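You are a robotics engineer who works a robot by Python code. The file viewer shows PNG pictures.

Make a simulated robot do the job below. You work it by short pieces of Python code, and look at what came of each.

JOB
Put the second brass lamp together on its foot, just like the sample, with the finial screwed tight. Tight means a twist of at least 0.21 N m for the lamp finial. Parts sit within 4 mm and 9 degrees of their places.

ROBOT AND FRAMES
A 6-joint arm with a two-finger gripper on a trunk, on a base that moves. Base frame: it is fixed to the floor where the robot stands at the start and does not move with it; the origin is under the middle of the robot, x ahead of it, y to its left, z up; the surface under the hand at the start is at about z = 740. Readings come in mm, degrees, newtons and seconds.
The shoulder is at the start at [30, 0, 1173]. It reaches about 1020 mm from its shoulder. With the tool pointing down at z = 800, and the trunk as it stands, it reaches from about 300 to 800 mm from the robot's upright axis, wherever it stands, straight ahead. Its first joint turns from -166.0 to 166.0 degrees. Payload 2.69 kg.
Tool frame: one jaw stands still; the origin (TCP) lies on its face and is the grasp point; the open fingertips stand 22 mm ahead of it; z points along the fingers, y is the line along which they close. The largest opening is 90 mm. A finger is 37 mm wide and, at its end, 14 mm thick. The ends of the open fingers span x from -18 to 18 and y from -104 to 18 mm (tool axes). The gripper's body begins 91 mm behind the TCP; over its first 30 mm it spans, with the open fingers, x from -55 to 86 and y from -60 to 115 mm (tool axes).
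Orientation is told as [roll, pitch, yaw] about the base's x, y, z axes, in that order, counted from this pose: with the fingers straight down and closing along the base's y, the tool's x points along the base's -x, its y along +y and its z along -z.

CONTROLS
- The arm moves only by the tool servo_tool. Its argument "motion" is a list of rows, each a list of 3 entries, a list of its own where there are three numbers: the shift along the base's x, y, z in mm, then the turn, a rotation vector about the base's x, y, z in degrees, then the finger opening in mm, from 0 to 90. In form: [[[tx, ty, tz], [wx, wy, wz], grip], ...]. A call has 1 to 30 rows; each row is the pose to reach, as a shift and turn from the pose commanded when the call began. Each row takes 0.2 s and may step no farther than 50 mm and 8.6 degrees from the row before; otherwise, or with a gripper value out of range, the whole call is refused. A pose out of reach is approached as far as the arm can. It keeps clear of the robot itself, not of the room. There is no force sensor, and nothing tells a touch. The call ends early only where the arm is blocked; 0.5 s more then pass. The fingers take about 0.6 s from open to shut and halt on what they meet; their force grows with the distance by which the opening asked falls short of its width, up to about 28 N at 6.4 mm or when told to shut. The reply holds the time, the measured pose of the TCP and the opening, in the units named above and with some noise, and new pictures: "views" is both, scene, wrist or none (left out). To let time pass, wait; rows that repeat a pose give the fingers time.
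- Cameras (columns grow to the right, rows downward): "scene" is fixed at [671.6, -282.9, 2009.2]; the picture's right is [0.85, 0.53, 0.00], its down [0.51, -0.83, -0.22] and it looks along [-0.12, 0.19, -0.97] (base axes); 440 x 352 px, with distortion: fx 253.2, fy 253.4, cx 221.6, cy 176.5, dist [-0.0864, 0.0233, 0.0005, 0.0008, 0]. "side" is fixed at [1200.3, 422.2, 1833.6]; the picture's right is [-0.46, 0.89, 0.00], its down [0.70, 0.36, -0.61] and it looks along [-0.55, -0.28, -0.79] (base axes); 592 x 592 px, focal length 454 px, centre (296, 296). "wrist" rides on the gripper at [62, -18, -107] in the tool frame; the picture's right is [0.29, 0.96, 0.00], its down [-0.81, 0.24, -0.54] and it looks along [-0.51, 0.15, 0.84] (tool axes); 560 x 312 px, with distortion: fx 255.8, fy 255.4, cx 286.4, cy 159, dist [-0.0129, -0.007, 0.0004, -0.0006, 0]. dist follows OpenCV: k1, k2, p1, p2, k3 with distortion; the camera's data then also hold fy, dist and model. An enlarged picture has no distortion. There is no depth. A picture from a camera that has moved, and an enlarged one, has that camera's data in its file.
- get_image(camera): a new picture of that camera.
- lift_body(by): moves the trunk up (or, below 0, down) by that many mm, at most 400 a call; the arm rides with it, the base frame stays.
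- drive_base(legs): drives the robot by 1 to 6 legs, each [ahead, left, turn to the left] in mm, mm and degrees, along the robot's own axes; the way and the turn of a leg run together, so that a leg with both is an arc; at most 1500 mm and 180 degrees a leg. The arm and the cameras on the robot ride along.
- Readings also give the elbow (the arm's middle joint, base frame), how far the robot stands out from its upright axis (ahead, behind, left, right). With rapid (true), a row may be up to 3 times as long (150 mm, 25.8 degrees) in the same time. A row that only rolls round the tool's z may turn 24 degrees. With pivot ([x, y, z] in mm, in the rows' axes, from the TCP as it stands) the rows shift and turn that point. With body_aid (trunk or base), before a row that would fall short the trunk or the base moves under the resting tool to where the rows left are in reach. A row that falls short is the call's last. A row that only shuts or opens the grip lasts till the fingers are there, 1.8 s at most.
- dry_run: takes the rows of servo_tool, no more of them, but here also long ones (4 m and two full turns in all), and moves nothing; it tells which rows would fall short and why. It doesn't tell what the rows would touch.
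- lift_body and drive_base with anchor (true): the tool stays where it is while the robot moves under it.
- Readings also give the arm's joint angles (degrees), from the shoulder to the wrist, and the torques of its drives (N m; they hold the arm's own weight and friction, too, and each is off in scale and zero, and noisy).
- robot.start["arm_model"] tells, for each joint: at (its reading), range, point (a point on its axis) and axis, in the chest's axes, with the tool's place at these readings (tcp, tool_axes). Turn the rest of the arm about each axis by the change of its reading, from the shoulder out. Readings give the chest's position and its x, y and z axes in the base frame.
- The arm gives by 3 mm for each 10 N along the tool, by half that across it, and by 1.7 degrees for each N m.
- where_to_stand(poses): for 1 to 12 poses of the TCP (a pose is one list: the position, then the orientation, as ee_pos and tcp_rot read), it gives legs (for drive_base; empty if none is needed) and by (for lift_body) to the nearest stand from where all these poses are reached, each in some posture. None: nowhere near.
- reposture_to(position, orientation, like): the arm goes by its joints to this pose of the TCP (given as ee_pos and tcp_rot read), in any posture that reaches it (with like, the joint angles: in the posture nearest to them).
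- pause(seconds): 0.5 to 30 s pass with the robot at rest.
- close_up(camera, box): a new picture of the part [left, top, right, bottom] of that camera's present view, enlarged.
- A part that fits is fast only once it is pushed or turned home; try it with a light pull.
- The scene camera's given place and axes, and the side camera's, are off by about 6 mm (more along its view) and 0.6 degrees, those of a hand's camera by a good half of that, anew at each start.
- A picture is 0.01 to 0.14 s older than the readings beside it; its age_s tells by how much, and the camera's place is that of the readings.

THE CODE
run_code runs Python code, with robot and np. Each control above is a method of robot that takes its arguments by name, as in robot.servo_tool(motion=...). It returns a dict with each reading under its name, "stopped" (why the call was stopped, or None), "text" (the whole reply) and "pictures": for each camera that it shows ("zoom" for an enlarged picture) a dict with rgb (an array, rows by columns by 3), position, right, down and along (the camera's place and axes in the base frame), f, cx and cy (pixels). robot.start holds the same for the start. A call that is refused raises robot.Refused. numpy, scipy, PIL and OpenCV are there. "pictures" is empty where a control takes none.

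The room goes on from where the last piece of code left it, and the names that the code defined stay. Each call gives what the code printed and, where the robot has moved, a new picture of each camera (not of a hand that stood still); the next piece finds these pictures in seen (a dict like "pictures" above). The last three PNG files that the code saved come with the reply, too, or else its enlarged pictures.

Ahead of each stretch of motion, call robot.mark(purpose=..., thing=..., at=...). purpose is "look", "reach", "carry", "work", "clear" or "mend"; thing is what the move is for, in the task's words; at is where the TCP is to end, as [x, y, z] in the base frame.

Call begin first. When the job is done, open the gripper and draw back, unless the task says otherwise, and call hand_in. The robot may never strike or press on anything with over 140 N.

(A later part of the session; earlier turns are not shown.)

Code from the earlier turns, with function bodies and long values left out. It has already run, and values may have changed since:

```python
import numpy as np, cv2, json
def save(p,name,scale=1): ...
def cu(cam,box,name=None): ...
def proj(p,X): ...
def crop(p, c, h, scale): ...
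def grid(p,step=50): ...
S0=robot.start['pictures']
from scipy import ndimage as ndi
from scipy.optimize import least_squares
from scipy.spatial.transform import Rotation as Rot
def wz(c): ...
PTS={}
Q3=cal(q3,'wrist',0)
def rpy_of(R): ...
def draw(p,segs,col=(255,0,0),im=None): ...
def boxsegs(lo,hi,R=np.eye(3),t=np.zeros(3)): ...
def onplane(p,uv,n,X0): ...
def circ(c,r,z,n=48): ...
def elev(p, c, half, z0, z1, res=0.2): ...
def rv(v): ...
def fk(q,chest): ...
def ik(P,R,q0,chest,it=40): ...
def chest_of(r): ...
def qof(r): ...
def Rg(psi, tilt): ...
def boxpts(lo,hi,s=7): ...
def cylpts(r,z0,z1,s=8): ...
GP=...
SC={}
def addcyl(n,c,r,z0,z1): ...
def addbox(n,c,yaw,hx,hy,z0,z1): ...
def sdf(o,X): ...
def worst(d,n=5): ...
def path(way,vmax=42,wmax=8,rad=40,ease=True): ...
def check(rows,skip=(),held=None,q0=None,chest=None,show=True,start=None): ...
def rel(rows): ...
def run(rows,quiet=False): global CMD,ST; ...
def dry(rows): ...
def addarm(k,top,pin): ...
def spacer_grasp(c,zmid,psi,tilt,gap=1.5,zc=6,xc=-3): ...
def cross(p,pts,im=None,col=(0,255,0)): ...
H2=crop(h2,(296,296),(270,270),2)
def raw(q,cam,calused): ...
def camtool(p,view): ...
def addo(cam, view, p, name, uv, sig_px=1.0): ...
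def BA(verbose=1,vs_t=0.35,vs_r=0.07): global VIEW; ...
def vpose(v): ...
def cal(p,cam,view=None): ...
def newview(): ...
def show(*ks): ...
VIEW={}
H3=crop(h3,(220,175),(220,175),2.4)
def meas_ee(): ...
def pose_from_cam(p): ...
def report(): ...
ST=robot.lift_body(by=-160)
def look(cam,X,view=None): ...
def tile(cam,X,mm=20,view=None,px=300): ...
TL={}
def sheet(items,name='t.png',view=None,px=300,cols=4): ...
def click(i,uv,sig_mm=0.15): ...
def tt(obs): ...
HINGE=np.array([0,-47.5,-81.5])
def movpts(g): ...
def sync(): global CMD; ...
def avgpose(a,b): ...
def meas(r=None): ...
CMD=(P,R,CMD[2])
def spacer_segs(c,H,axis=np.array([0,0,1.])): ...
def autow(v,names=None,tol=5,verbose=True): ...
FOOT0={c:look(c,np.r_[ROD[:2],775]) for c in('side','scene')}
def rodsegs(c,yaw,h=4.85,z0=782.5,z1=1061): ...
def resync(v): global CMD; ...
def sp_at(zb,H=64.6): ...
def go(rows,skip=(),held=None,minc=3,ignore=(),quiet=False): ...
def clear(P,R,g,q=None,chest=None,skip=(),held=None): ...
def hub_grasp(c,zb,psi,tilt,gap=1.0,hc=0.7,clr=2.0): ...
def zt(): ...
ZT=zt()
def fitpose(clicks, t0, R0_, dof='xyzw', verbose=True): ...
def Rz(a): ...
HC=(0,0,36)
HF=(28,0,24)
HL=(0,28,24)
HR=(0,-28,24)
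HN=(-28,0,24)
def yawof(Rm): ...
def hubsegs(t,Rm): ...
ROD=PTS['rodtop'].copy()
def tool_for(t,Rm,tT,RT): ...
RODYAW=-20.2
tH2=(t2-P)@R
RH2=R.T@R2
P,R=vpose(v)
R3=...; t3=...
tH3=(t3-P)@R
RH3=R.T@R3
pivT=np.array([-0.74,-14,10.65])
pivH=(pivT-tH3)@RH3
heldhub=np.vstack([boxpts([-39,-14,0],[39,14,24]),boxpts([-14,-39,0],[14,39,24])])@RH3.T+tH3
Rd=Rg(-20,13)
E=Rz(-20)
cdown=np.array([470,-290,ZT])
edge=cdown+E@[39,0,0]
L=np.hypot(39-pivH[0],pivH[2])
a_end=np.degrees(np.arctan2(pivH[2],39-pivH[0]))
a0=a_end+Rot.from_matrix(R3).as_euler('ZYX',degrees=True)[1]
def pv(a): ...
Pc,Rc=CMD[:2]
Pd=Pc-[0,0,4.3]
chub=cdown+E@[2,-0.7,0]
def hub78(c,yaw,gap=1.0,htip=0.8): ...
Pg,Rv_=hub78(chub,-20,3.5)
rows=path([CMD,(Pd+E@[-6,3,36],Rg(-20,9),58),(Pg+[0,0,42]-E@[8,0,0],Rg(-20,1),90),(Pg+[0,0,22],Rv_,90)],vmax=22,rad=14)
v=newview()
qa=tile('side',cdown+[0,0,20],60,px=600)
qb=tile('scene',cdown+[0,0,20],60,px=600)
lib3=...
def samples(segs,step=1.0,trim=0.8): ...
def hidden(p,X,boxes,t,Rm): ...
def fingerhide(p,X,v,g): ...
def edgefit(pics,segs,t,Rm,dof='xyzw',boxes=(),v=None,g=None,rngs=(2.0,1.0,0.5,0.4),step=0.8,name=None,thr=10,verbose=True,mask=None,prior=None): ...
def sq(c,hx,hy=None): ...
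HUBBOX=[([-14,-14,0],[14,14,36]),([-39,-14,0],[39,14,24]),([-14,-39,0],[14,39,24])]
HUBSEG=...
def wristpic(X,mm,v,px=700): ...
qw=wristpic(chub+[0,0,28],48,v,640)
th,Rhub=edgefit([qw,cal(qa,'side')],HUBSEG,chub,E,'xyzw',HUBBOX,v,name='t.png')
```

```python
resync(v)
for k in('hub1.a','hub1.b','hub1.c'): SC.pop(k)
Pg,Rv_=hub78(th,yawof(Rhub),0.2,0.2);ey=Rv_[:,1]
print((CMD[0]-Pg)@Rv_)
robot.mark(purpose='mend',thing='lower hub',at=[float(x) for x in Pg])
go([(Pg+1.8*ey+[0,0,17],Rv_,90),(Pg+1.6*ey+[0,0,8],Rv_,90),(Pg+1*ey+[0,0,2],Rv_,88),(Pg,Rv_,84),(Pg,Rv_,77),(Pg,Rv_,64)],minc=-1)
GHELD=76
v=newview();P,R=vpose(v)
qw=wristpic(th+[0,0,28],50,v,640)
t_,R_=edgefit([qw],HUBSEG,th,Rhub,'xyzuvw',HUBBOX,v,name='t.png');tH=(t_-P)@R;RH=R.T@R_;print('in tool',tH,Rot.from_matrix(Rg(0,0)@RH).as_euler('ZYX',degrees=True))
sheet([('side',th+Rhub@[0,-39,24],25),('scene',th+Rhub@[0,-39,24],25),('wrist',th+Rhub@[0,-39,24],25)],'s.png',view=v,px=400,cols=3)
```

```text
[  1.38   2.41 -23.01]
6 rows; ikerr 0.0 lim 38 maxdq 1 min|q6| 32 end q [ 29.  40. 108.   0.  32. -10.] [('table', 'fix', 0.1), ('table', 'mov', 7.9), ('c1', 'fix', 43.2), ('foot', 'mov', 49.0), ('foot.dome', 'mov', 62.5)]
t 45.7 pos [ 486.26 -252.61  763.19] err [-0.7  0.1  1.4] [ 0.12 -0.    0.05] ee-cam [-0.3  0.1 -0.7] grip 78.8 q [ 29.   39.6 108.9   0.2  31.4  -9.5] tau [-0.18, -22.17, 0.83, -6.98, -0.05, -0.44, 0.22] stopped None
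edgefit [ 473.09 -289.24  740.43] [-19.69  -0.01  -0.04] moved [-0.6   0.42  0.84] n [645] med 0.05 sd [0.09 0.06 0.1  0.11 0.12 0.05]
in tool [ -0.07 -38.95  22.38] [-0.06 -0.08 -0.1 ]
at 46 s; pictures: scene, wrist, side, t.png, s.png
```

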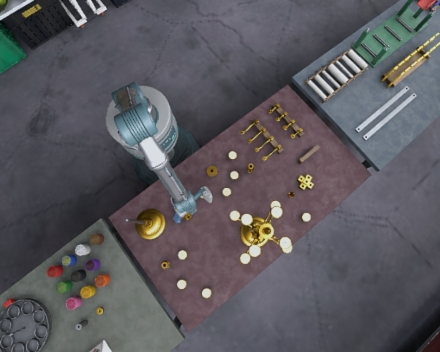

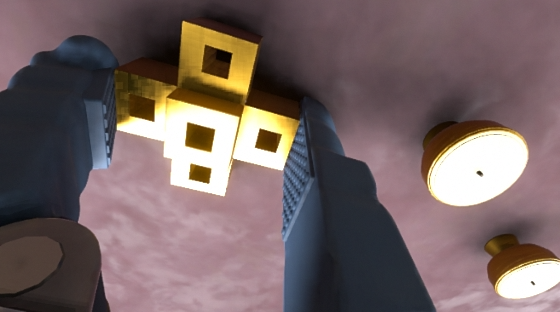

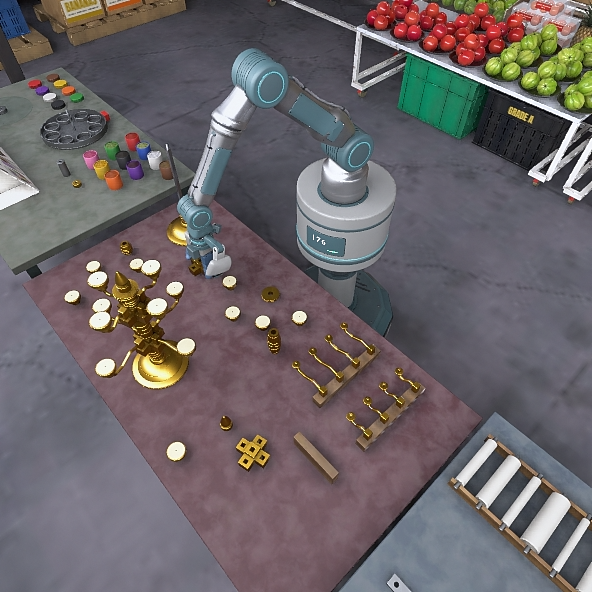

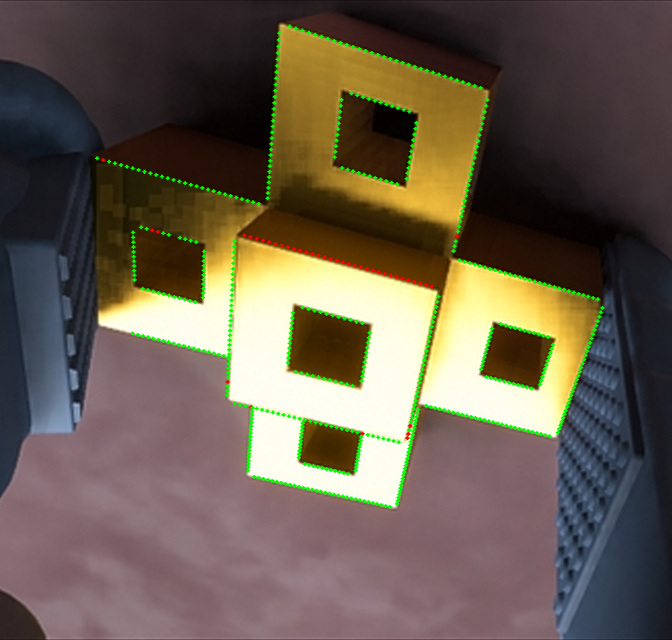

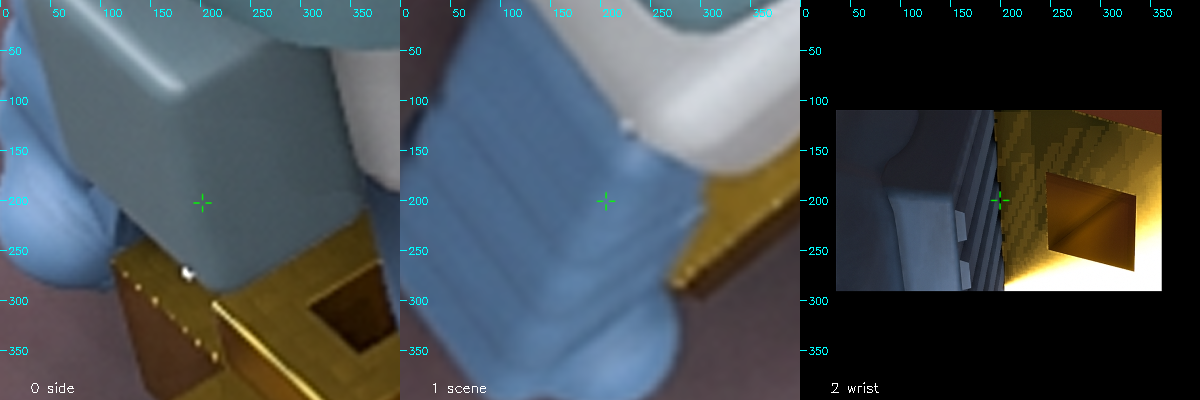

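```python
Pc,Rc=CMD[:2]
robot.mark(purpose='carry',thing='lower hub',at=[float(x) for x in tool_for(np.r_[ROD[:2],850],Rz(RODYAW),tH,RH)[0]])
run([(Pc+[0,0,3],Rc,64),(Pc+[0,0,9],Rc,64),(Pc+[0,0,16],Rc,64),(Pc+[0,0,20],Rc,64)])
def inhand(segs,boxes,tT,RT,mm=50,cen=(0,0,28),name='t.png',dof='xyzuvw',rngs=(2.5,1.2,0.6,0.4),**kw):
    v=newview();P,R=vpose(v);t=P+R@tT;Rm=R@RT
    qw=wristpic(t+Rm@np.array(cen,float),mm,v,640)
    t_,R_=edgefit([qw],segs,t,Rm,dof,boxes,v,name=name,rngs=rngs,**kw);a=(t_-P)@R;b=R.T@R_
    print('in tool',a,'shift',a-tT,'turn (tool axes)',np.degrees(Rot.from_matrix(b@RT.T).as_rotvec()))
    return v,a,b
v,tH1,RH1=inhand(HUBSEG,HUBBOX,tH,RH)
```

```text
t 47.0 pos [ 485.85 -252.19  782.39] err [-1.1  0.6  0.6] [0.08 0.   0.06] ee-cam [-1.1  0.4 -0.5] grip 78.8 q [ 29.   37.3 109.2   0.1  33.3  -9.4] tau [0.15, -27.51, 0.61, -8.33, -0.32, -0.26, 0.16] stopped None
edgefit [ 472.27 -288.67  759.67] [-19.68   0.04  -0.04] moved [-0.01  0.01 -0.07] n [643] med 0.04 sd [0.09 0.06 0.1  0.11 0.12 0.05]
in tool [ -0.06 -38.94  22.45] shift [0.01 0.01 0.07] turn (tool axes) [-0.02  0.    0.  ]
at 47 s; pictures: scene, wrist, side, t.png
```

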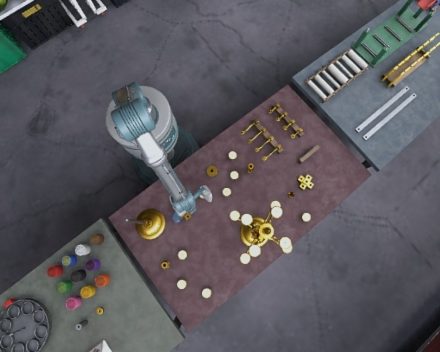

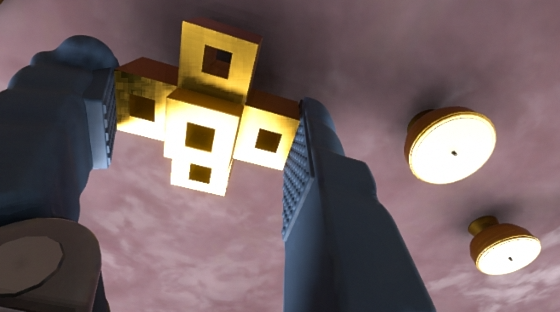

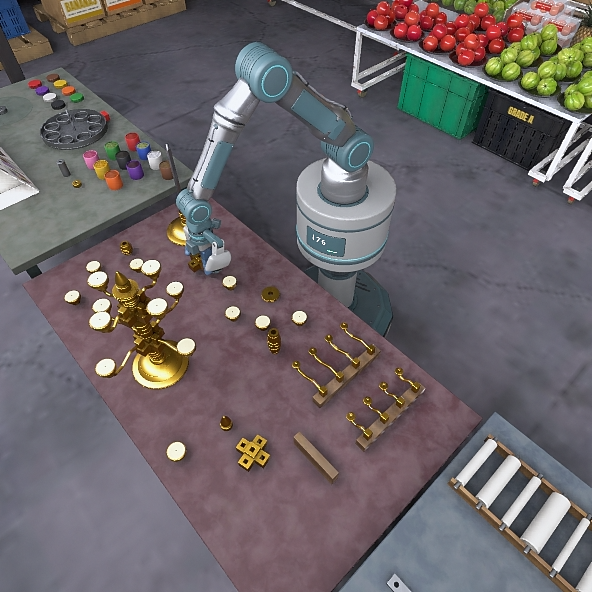

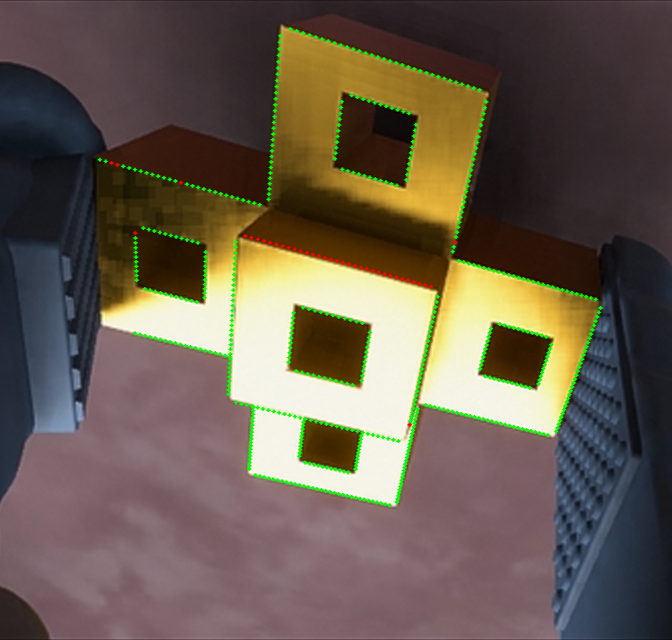

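```python
tH,RH=tH1,RH1;ROD=PTS['rodtop'].copy()
heldhub=np.vstack([boxpts([-39,-14,0],[39,14,24]),boxpts([-14,-39,0],[14,39,24])])@RH.T+tH
Pp,Rp=tool_for(np.r_[ROD[:2],ROD[2]+10],Rz(RODYAW),tH,RH)
rows=path([CMD,(np.array([440,-285,1135.]),Rp,64),(Pp+[0,0,24],Rp,64),(Pp,Rp,64)],rad=60,vmax=36)
go(rows,held=heldhub)
v,tH1,RH1=inhand(HUBSEG,HUBBOX,tH,RH)
autow(v)
sheet([('side','T_led',8),('side','T_r1',8),('side','T_s1',8),('side','rodtop',25),('scene','T_led',8),('scene','T_r1',8),('wrist',ROD-[0,0,150],40),('wrist',ROD-[0,0,230],40)],'s.png',view=v)
```

```text
17 rows; ikerr 0.0 lim 35 maxdq 5 min|q6| 33 end q [ 50.  15.  88.   0.  77. -30.] [('rod', 'held', 9.6), ('table', 'held', 31.0), ('table', 'fix', 31.5), ('rod', 'fix', 35.3), ('table', 'mov', 43.2)]
t 50.9 pos [ 364.31 -391.23 1112.69] err [-0.4 -0.4  1.6] [ 0.22  0.12 -0.03] ee-cam [-1.1  1.2 -1.2] grip 78.8 q [ 49.5  14.1  88.8   0.1  77.2 -29.4] tau [1.04, -22.78, 0.43, -13.19, -0.4, -0.26, 0.1] stopped None
edgefit [ 350.4  -427.07 1089.48] [-20.29   0.1    0.22] moved [ 0.06  0.01 -0.02] n [642] med 0.05 sd [0.08 0.06 0.1  0.11 0.12 0.05]
in tool [ -0.11 -38.91  22.47] shift [-0.05  0.03  0.02] turn (tool axes) [-0.08 -0.01  0.04]
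[('c1', array([ 0.4, -0.4])), ('c2', array([ 0.4, -0.3])), ('c3', array([ 0.6, -0.4])), ('c4', array([ 0.6, -0.5])), ('c5', array([0.7, 0.2])), ('c6', array([0.2, 0.1])), ('L1', array([ 0.7, -0.3])), ('L2', array([ 0.8, -0.2]))]
at 51 s; pictures: scene, wrist, side, t.png, s.png
```

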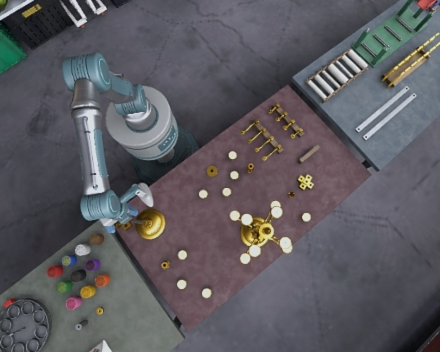

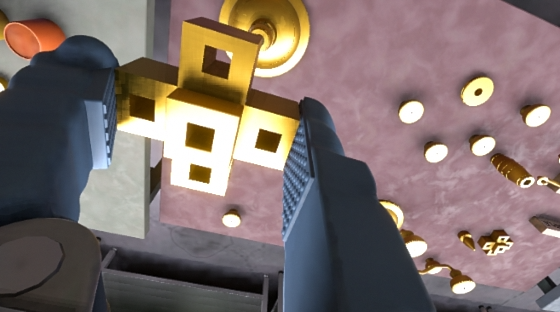

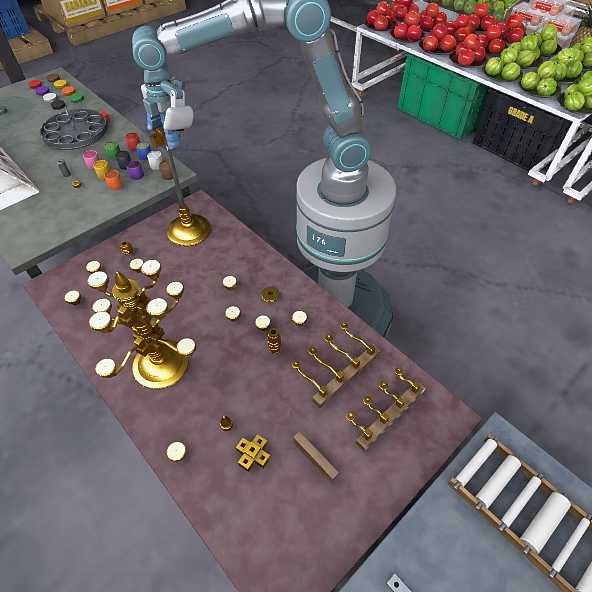

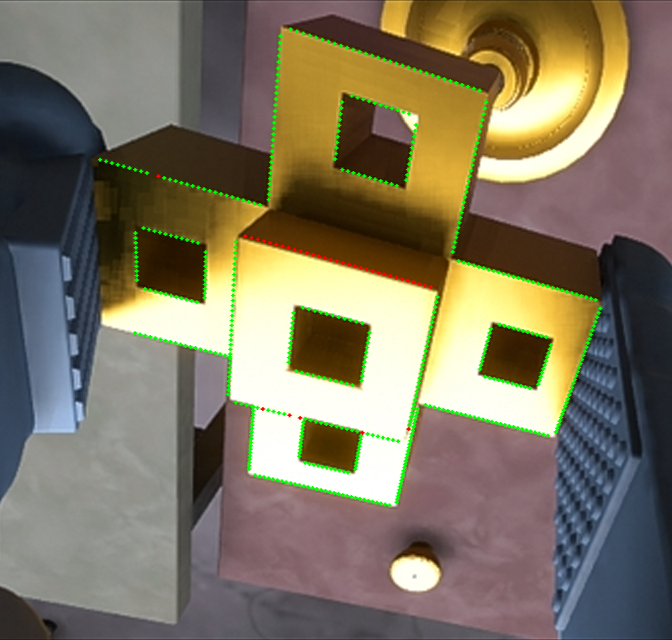

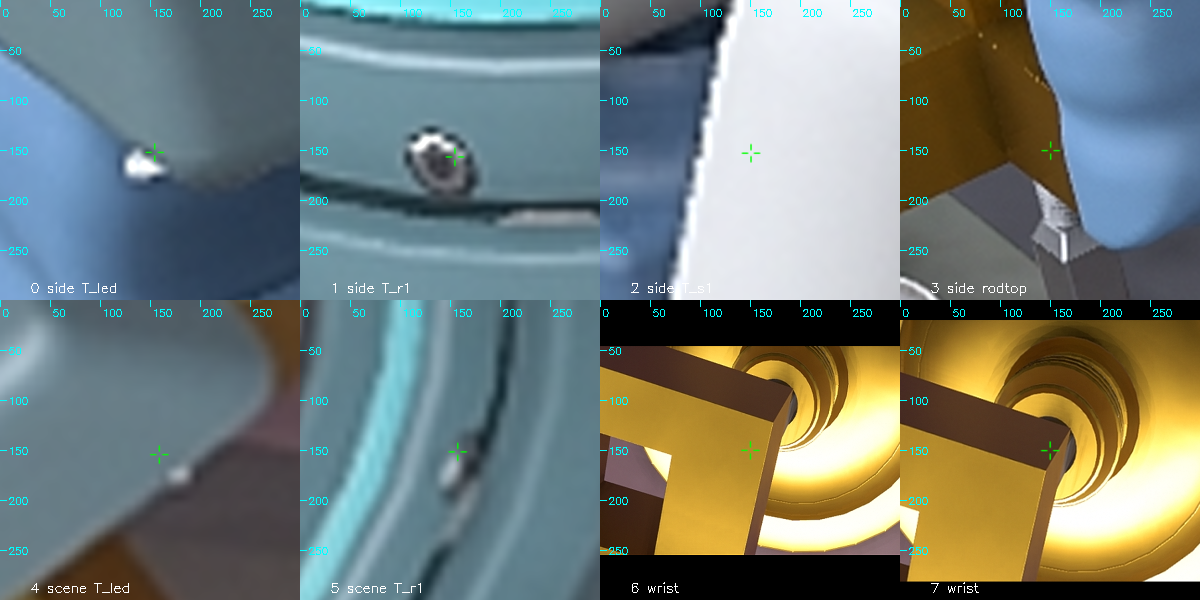

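```python
for i,uv in {0:(144,163),1:(141,162),4:(177,170),5:(161,170)}.items(): click(i,uv,0.18 if i<2 else 0.3)
BA(1);ROD=PTS['rodtop'].copy();P,R=vpose(v)
RSEG=[np.array([[a*4.85,b*4.85,z0],[a*4.85,b*4.85,z0+60]]) for a in(-1,1) for b in(-1,1) for z0 in(860,920)]
RBOX=[([-4.85,-4.85,700],[4.85,4.85,1062])]
pa=tile('side',np.r_[ROD[:2],920],62,px=700);pb=tile('scene',np.r_[ROD[:2],900],40,px=700)
tr,Rr=edgefit([pa,pb],RSEG,np.r_[ROD[:2],0],Rz(-20.2),'xyw',RBOX,v,rngs=(1,0.6,0.5),name='t.png',thr=3)
print(ROD,'hub',P+R@tH1-ROD,Rot.from_matrix(R@RH1).as_euler('ZYX',degrees=True))
```

```text
side [ 0.15 -0.15  0.15] [ 3.1 -1.3  7.7] sd [0.04 0.04 0.04] [1.2 1.1 1.2]
scene [-0.05  0.11  0.31] [ 7.1  5.6 -7.3] sd [0.04 0.05 0.04] [1.1 1.  1.1]
wrist [-0.22 -0.05 -0.06] [-1.8  3.6  3.4] sd [0.04 0.05 0.04] [0.7 0.9 0.8]
rms 0.34
view 8 [-0.06 -0.02  0.  ] [0.17 0.27 0.4 ]
view 10 [-0.02 -0.08 -0.02] [0.49 0.23 0.16]
view 11 [ 0.    0.01 -0.05] [-0.11 -0.06  0.14]
view 12 [-0.03  0.03 -0.06] [ 0.3  -0.14 -0.34]
view 13 [0.04 0.02 0.07] [-0.84  0.26 -0.28]
view 16 [ 0.02  0.03 -0.02] [ 0.45 -0.24 -0.13]
edgefit [ 350.31 -428.07    0.  ] [-16.55   0.     0.  ] moved [-1.03 -0.94  0.  ] n [438, 435] med 0.11 sd [0.08 0.06 0.3 ]
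[ 351.34 -427.13 1079.01] hub [-0.51 -0.17 10.33] [-20.3    0.13   0.23]
at 51 s; pictures: t.png
```

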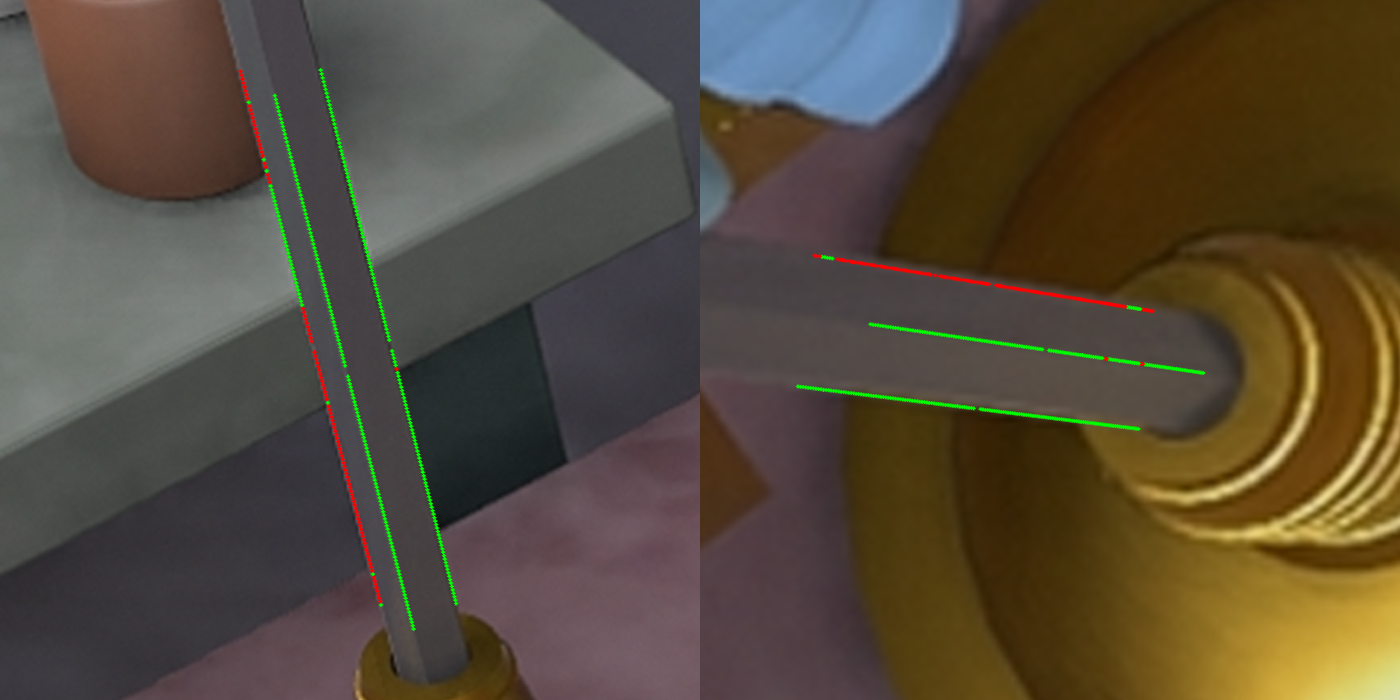

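```python
def rodmodel(h,zs):
    return [np.array([[a*h,b*h,z0],[a*h,b*h,z1]]) for a in(-1,1) for b in(-1,1) for z0,z1 in zs],[([-h,-h,700],[h,h,1062])]
old=[crop(cal(FOOT0[c],c),proj(cal(FOOT0[c],c),np.r_[ROD[:2],880])[0],(150,150),2.3) for c in('side','scene')]
for h in(4.85,5.0,5.1):
    s_,b_=rodmodel(h,[(860,980)]);print(h)
    edgefit([pa,pb],s_,np.r_[ROD[:2],0],Rz(-19),'xyw',b_,v,rngs=(1.5,0.8,0.5),thr=3)
    s_,b_=rodmodel(h,[(800,900)])
    edgefit(old,s_,np.r_[ROD[:2],0],Rz(-19),'xyw',b_,None,rngs=(1.5,0.8,0.5),thr=3,name='t.png')
s_,b_=rodmodel(5.0,[(790,880)])
edgefit([cal(Q3,'wrist',0)],s_,np.r_[ROD[:2],0],Rz(-19),'xyw',b_,None,rngs=(1.5,0.8,0.5),thr=3,name='s.png');
```

```text
4.85
edgefit [ 350.32 -428.06    0.  ] [-16.53   0.     0.  ] moved [-1.02 -0.93  0.  ] n [444, 441] med 0.11 sd [0.08 0.06 0.3 ]
edgefit [ 350.18 -428.15    0.  ] [-17.25   0.     0.  ] moved [-1.16 -1.02  0.  ] n [369, 369] med 0.08 sd [0.08 0.06 0.28]
5.0
edgefit [ 351.21 -427.33    0.  ] [-19.55   0.     0.  ] moved [-0.13 -0.2   0.  ] n [444, 443] med 0.12 sd [0.1  0.06 0.31]
edgefit [ 350.93 -427.48    0.  ] [-19.91   0.     0.  ] moved [-0.4  -0.35  0.  ] n [369, 369] med 0.12 sd [0.11 0.07 0.33]
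5.1
edgefit [ 351.4  -427.23    0.  ] [-20.05   0.     0.  ] moved [ 0.06 -0.1   0.  ] n [421, 444] med 0.08 sd [0.08 0.05 0.25]
edgefit [ 351.37 -427.28    0.  ] [-19.83   0.     0.  ] moved [ 0.04 -0.15  0.  ] n [369, 369] med 0.07 sd [0.09 0.05 0.26]
edgefit [ 353.   -427.33    0.  ] [-18.42   0.     0.  ] moved [ 1.66 -0.2   0.  ] n [327] med 0.02 sd [0.59 0.05 0.24]
at 51 s; pictures: t.png, s.png
```

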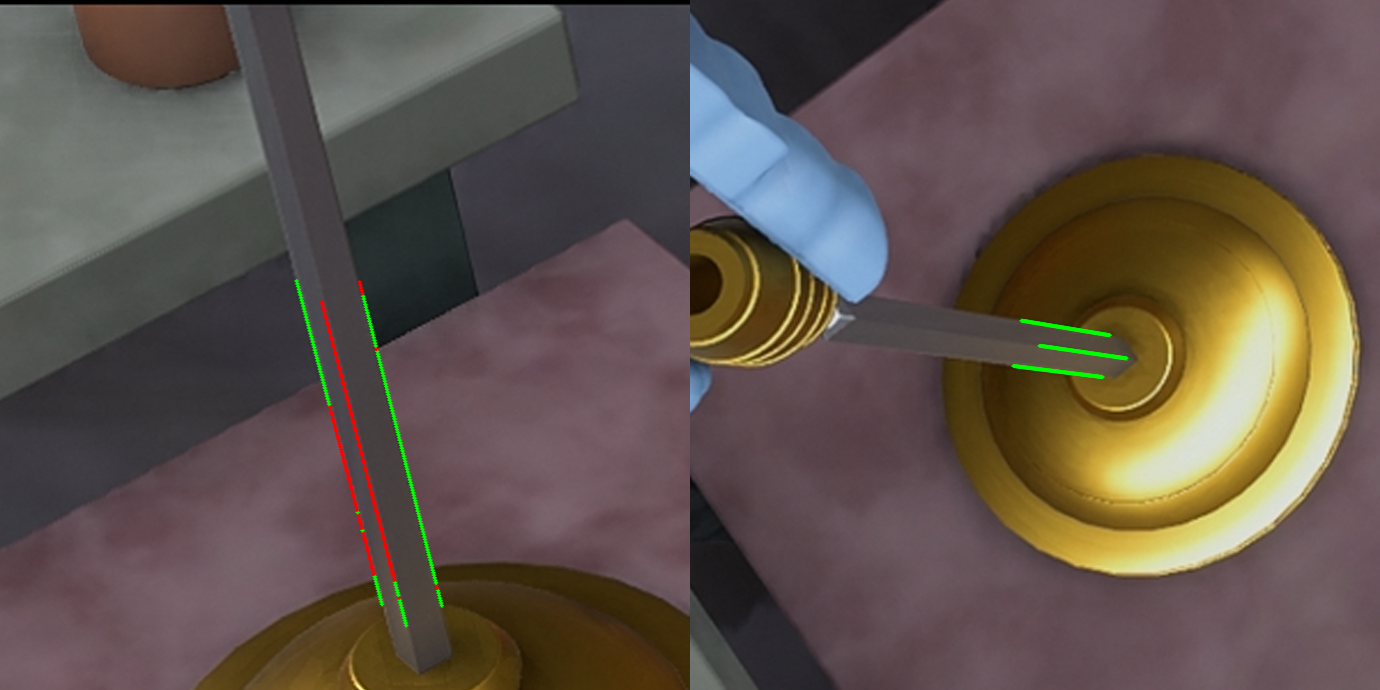

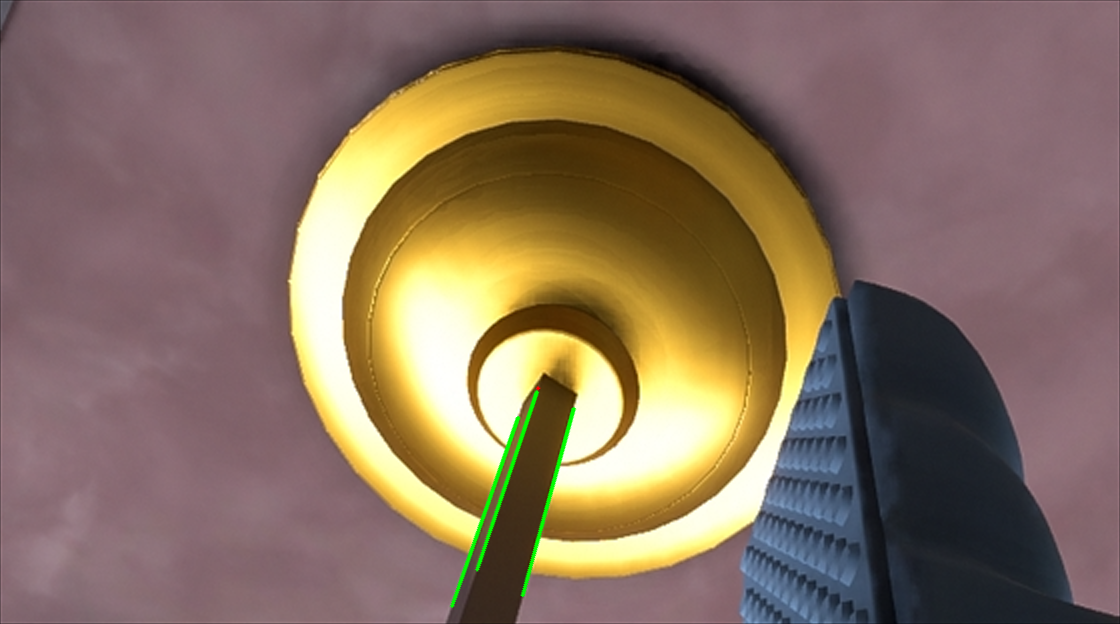

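```python
RODYAW=-20.0;resync(v);tH,RH=tH1,RH1
def hub_at(zb): return tool_for(np.r_[ROD[:2],zb],Rz(RODYAW),tH,RH)
rows=[(*hub_at(z),64) for z in(1086,1081,1075,1069,1064,1059,1054,1047,1037,1026,1016,1010)]
go(rows,ignore=[])
v,tH1,RH1=inhand(HUBSEG,HUBBOX,tH,RH)
autow(v)
sheet([('side','T_led',8),('side','T_r1',8),('side','rodtop',12),('wrist','rodtop',12)],'s.png',view=v)
```

```text
12 rows; ikerr 0.1 lim 38 maxdq 2 min|q6| 66 end q [ 49.  17.  97.  -0.  66. -30.] [('rod', 'mov', 16.4), ('rod', 'fix', 34.0), ('rod', 'palm', 44.5), ('rod', 'cam', 50.6), ('rod', 'mount', 117.4)]
t 53.7 pos [ 364.3  -391.25 1031.68] err [-0.2 -0.7 -0.8] [-0.21 -0.06  0.1 ] ee-cam [0.8 1.2 0. ] grip 78.8 q [ 49.3  16.4  98.2  -0.2  65.1 -29.4] tau [-0.51, -22.99, 0.51, -13.78, 0.22, -0.41, 0.05] stopped None
edgefit [ 351.9  -427.28 1009.79] [-19.89  -0.14  -0.19] moved [0.28 0.15 0.41] n [586] med 0.05 sd [0.1  0.08 0.12 0.13 0.13 0.06]
in tool [ -0.33 -38.68  22.06] shift [-0.22  0.23 -0.41] turn (tool axes) [-0.05  0.01 -0.02]
[('c1', array([0.1, 0. ])), ('c2', array([0.1, 0.1])), ('c3', array([0.2, 0.1])), ('c6', array([ 0.1, -0. ])), ('c7', array([0.3, 0. ])), ('c8', array([ 0.2, -0.1])), ('L1', array([0.1, 0. ]))]
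at 54 s; pictures: scene, wrist, side, t.png, s.png
```

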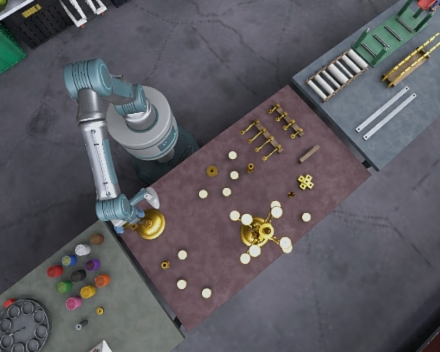

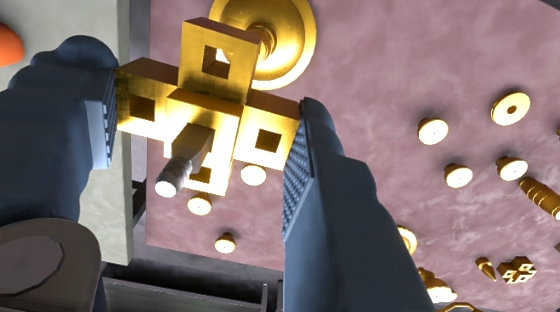

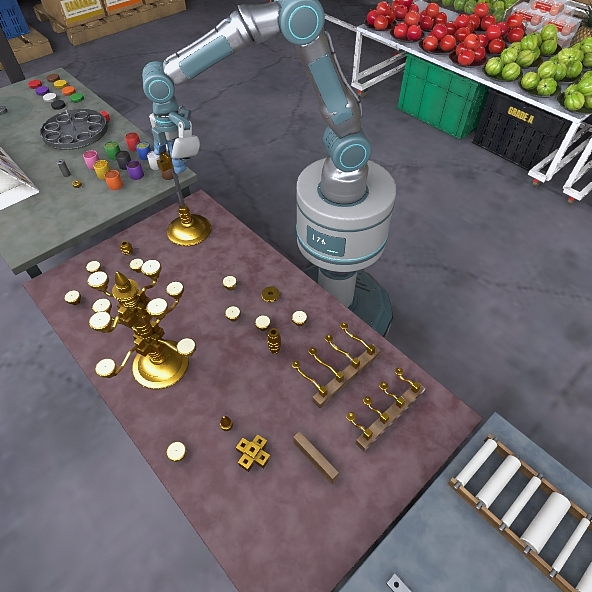

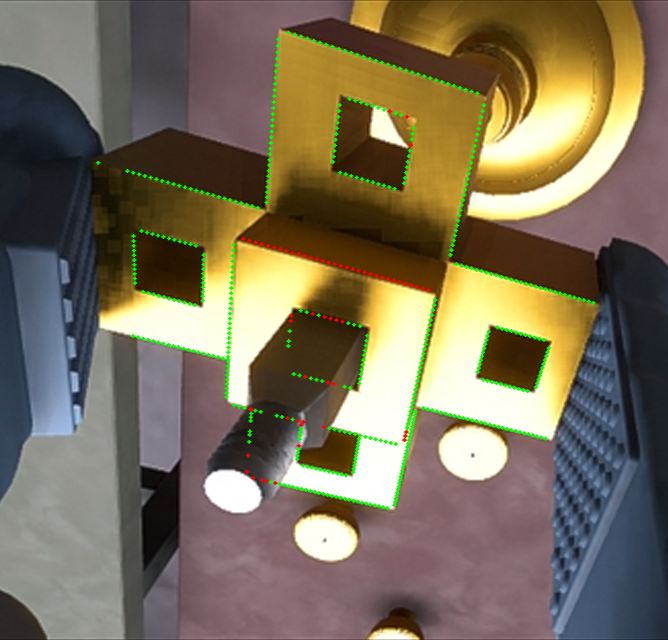

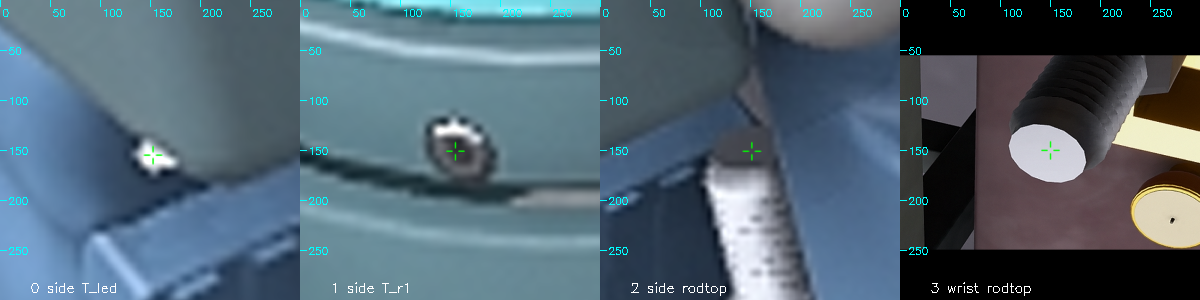

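```python
click(0,(156,156));click(1,(160,150))
BA(0);resync(v);tH,RH=tH1,RH1;ROD=PTS['rodtop'].copy()
def hub_lean(zb,dtilt,pv=(-5,0,20)):
    P_,R_=tool_for(np.r_[ROD[:2],zb],Rz(RODYAW),tH,RH);c=np.r_[ROD[:2],zb]+Rz(RODYAW)@np.array(pv,float)
    Q_=rv(-np.radians(dtilt)*Rz(RODYAW)[:,1]);return c+Q_@(P_-c),Q_@R_
print(hub_lean(1009.8,0)[0]-CMD[0],rpy_of(hub_lean(1005,10)[1]))
rows=[(*hub_lean(z,a),64) for z,a in((1009,1.5),(1007.5,4),(1006,7),(1004.5,9.5),(1004,11))]
go(rows)
P_,R_=CMD[:2];tg=(np.r_[ROD[:2],1004]-P_)@R_;Rg_=R_.T@Rz(RODYAW)
v,tH1,RH1=inhand(HUBSEG,HUBBOX,tg,Rg_,rngs=(4,2.5,1.2,0.6,0.4))
sheet([('side','T_led',8),('side','T_r1',8),('side','rodtop',12),('scene','rodtop',12)],'s.png',view=v)
```

```text
[-0.4  -0.07  0.12] [ -0.06  -9.93 -19.91]
5 rows; ikerr 0.0 lim 41 maxdq 3 min|q6| 53 end q [ 52.  12. 106.   7.  53. -36.] [('rod', 'mov', 15.5), ('rod', 'fix', 33.8), ('rod', 'palm', 38.9), ('rod', 'cam', 50.2), ('rod', 'mount', 112.7)]
t 55.0 pos [ 364.7  -391.54 1030.39] err [ 0.9 -1.1  3.5] [ 0.5   0.25 -0.06] ee-cam [-1.7  1.6 -1.3] grip 78.2 q [ 52.3  12.1 105.4   7.3  53.8 -36.1] tau [-0.22, -19.71, 1.24, -13.11, 0.04, -1.05, 0.12] stopped None
edgefit [ 351.64 -427.4  1003.2 ] [-20.12  -1.13   0.18] moved [ 0.39 -0.26 -3.37] n [539] med 0.06 sd [0.12 0.09 0.12 0.11 0.12 0.07]
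in tool [  3.75 -38.81  26.05] shift [ 0.17 -0.13  3.4 ] turn (tool axes) [ 0.25 -1.55 -0.01]
at 55 s; pictures: scene, wrist, side, t.png, s.png
```

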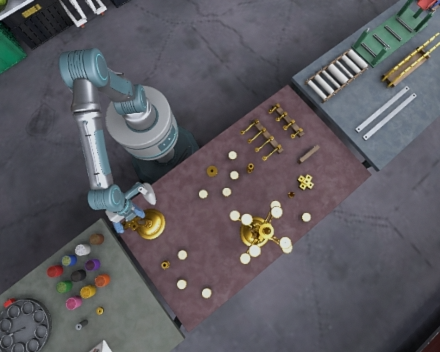

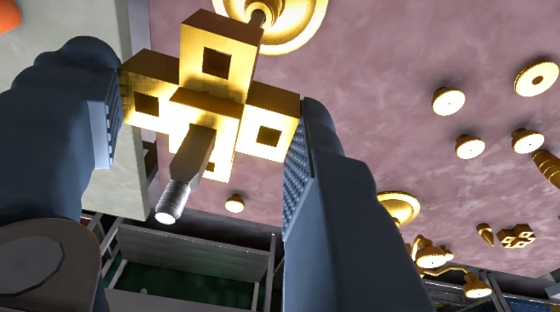

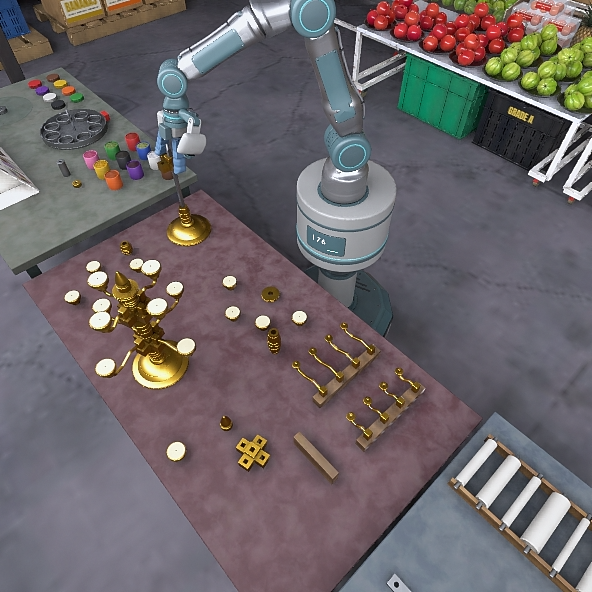

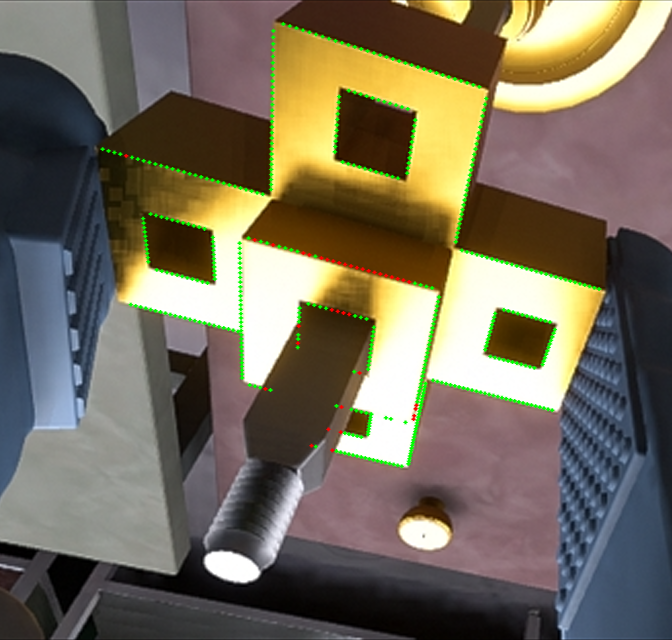

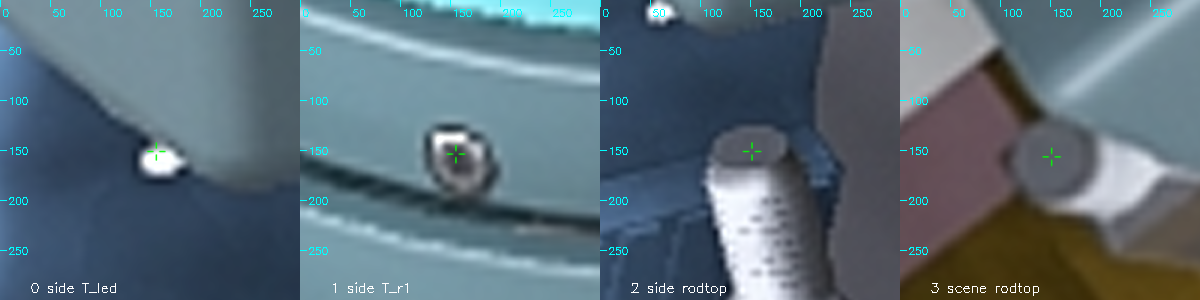

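```python
for i,uv in {0:(160,160),1:(160,160)}.items(): click(i,uv,0.18)
autow(v);BA(0);P,R=vpose(v);print('true-cmd',P-CMD[0])
pa=tile('side',P+R@[-15,-35,-110],70,px=750);pb=tile('scene',P+R@[-15,-35,-110],70,px=750)
sg=boxsegs([-18,-66,-135],[18,-20,-91],R,P)+[circ([0,0],40,-127)@R.T+P]
save(np.hstack([grid(draw(pa,sg))[:750,:750],grid(draw(pb,sg))[:750,:750]]),'t.png')
Pv,Rv=vpose(1);HS=cal(H3,'scene');H2c=cal(H2,'side')
sg=boxsegs([-18,-66,-135],[18,-20,-91],Rv,Pv)+[circ([0,0],40,-127)@Rv.T+Pv]
save(np.hstack([grid(draw(H2c,sg))[:560,380:1080],grid(draw(HS,sg))[:560,200:800]]),'s.png')
```

```text
[('c1', array([0.5, 0.2])), ('c2', array([0.4, 0.3])), ('c3', array([0.5, 0.2])), ('c6', array([0.1, 0. ])), ('L1', array([0.3, 0.4])), ('L2', array([0.2, 0.4]))]
true-cmd [ 0.   -0.33  2.37]
at 55 s; pictures: t.png, s.png
```

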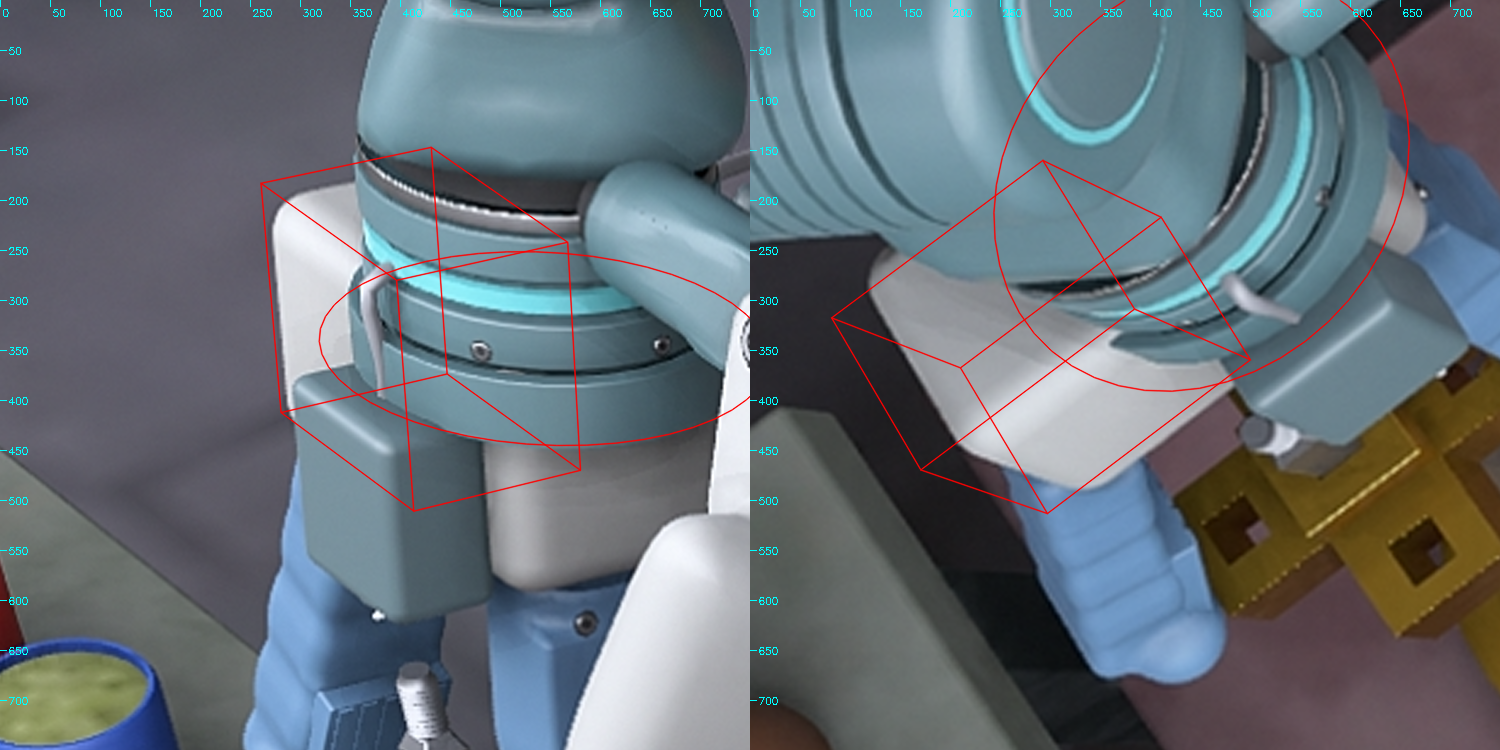

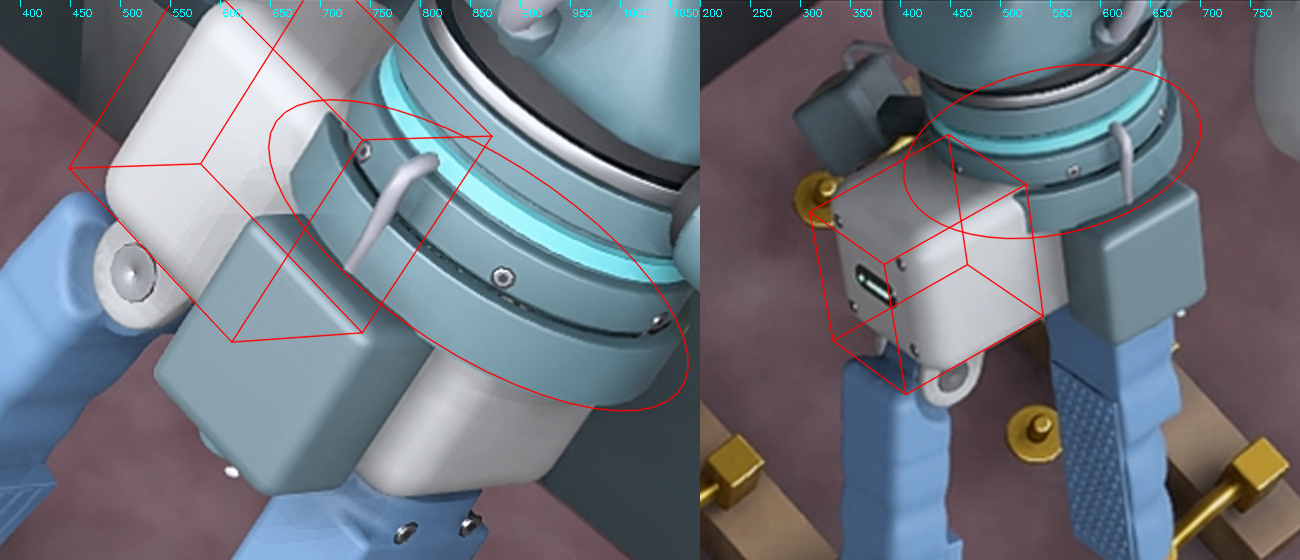

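```python
GP['palm']=np.vstack([boxpts([-18.5,-67,-137],[18.5,26,-91],5),boxpts([-43,-19,-128],[-18,13,-86],5),cylpts(37,-160,-122,6),cylpts(44,-200,-165)])
Pt,Rt=vpose(v);dP=Pt-CMD[0]
tH=tH1;RH=Rt.T@Rz(RODYAW)       # hub taken as level on the rod
print('lean now',rpy_of(Rt),'hub',Pt+Rt@tH-ROD)
CMD=(Pt-[0,0,1.5],Rt,CMD[2])
rows=[(*hub_lean(z,a,(-8,0,22)),64) for z,a in((999,1.2),(994,2.8),(988,4.3),(982,5.3),(976,5.5))]
go(rows)
P_,R_=CMD[:2];tg=(np.r_[ROD[:2],976]-P_)@R_;Rg_=R_.T@Rz(RODYAW)
v,tH1,RH1=inhand(HUBSEG,HUBBOX,tg,Rg_,rngs=(4,2.5,1.2,0.6,0.4))
sheet([('side','T_led',8),('side','T_r1',8),('side','rodtop',12),('scene','rodtop',30)],'s.png',view=v)
print('top edge centre, near corner in tool',tH1+RH1@[0,-39,24],tH1+RH1@[-14,-39,24])
```

```text
lean now [  0.36 -10.56 -20.06] hub [  0.26  -0.36 -76.19]
5 rows; ikerr 0.1 lim 36 maxdq 2 min|q6| 45 end q [ 54.  12. 111.  13.  45. -42.] [('rod', 'mov', 11.4), ('rod', 'palm', 16.8), ('rod', 'fix', 33.3), ('rod', 'cam', 49.8), ('rod', 'mount', 94.9)]
t 56.3 pos [ 363.01 -390.72 1001.94] err [-0.1 -0.4 -1.2] [-0.3  -0.25 -0.12] ee-cam [-1.  -0.2 -0.7] grip 77.5 q [ 53.8  11.3 111.9  13.3  43.8 -42.3] tau [1.25, -19.81, 0.55, -13.18, -0.22, -1.36, 0.0] stopped None
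edgefit [ 350.73 -427.75  973.55] [-20.26  -1.15  -0.08] moved [-0.05  0.01 -0.97] n [532] med 0.06 sd [0.13 0.1  0.12 0.1  0.11 0.07]
in tool [  6.3  -38.82  27.23] shift [ 0.32 -0.01  0.92] turn (tool axes) [-0.06 -0.81  0.13]
top edge centre, near corner in tool [  0.04 -77.72   3.88] [ 13.55 -77.68   0.2 ]
at 56 s; pictures: scene, wrist, side, t.png, s.png
```

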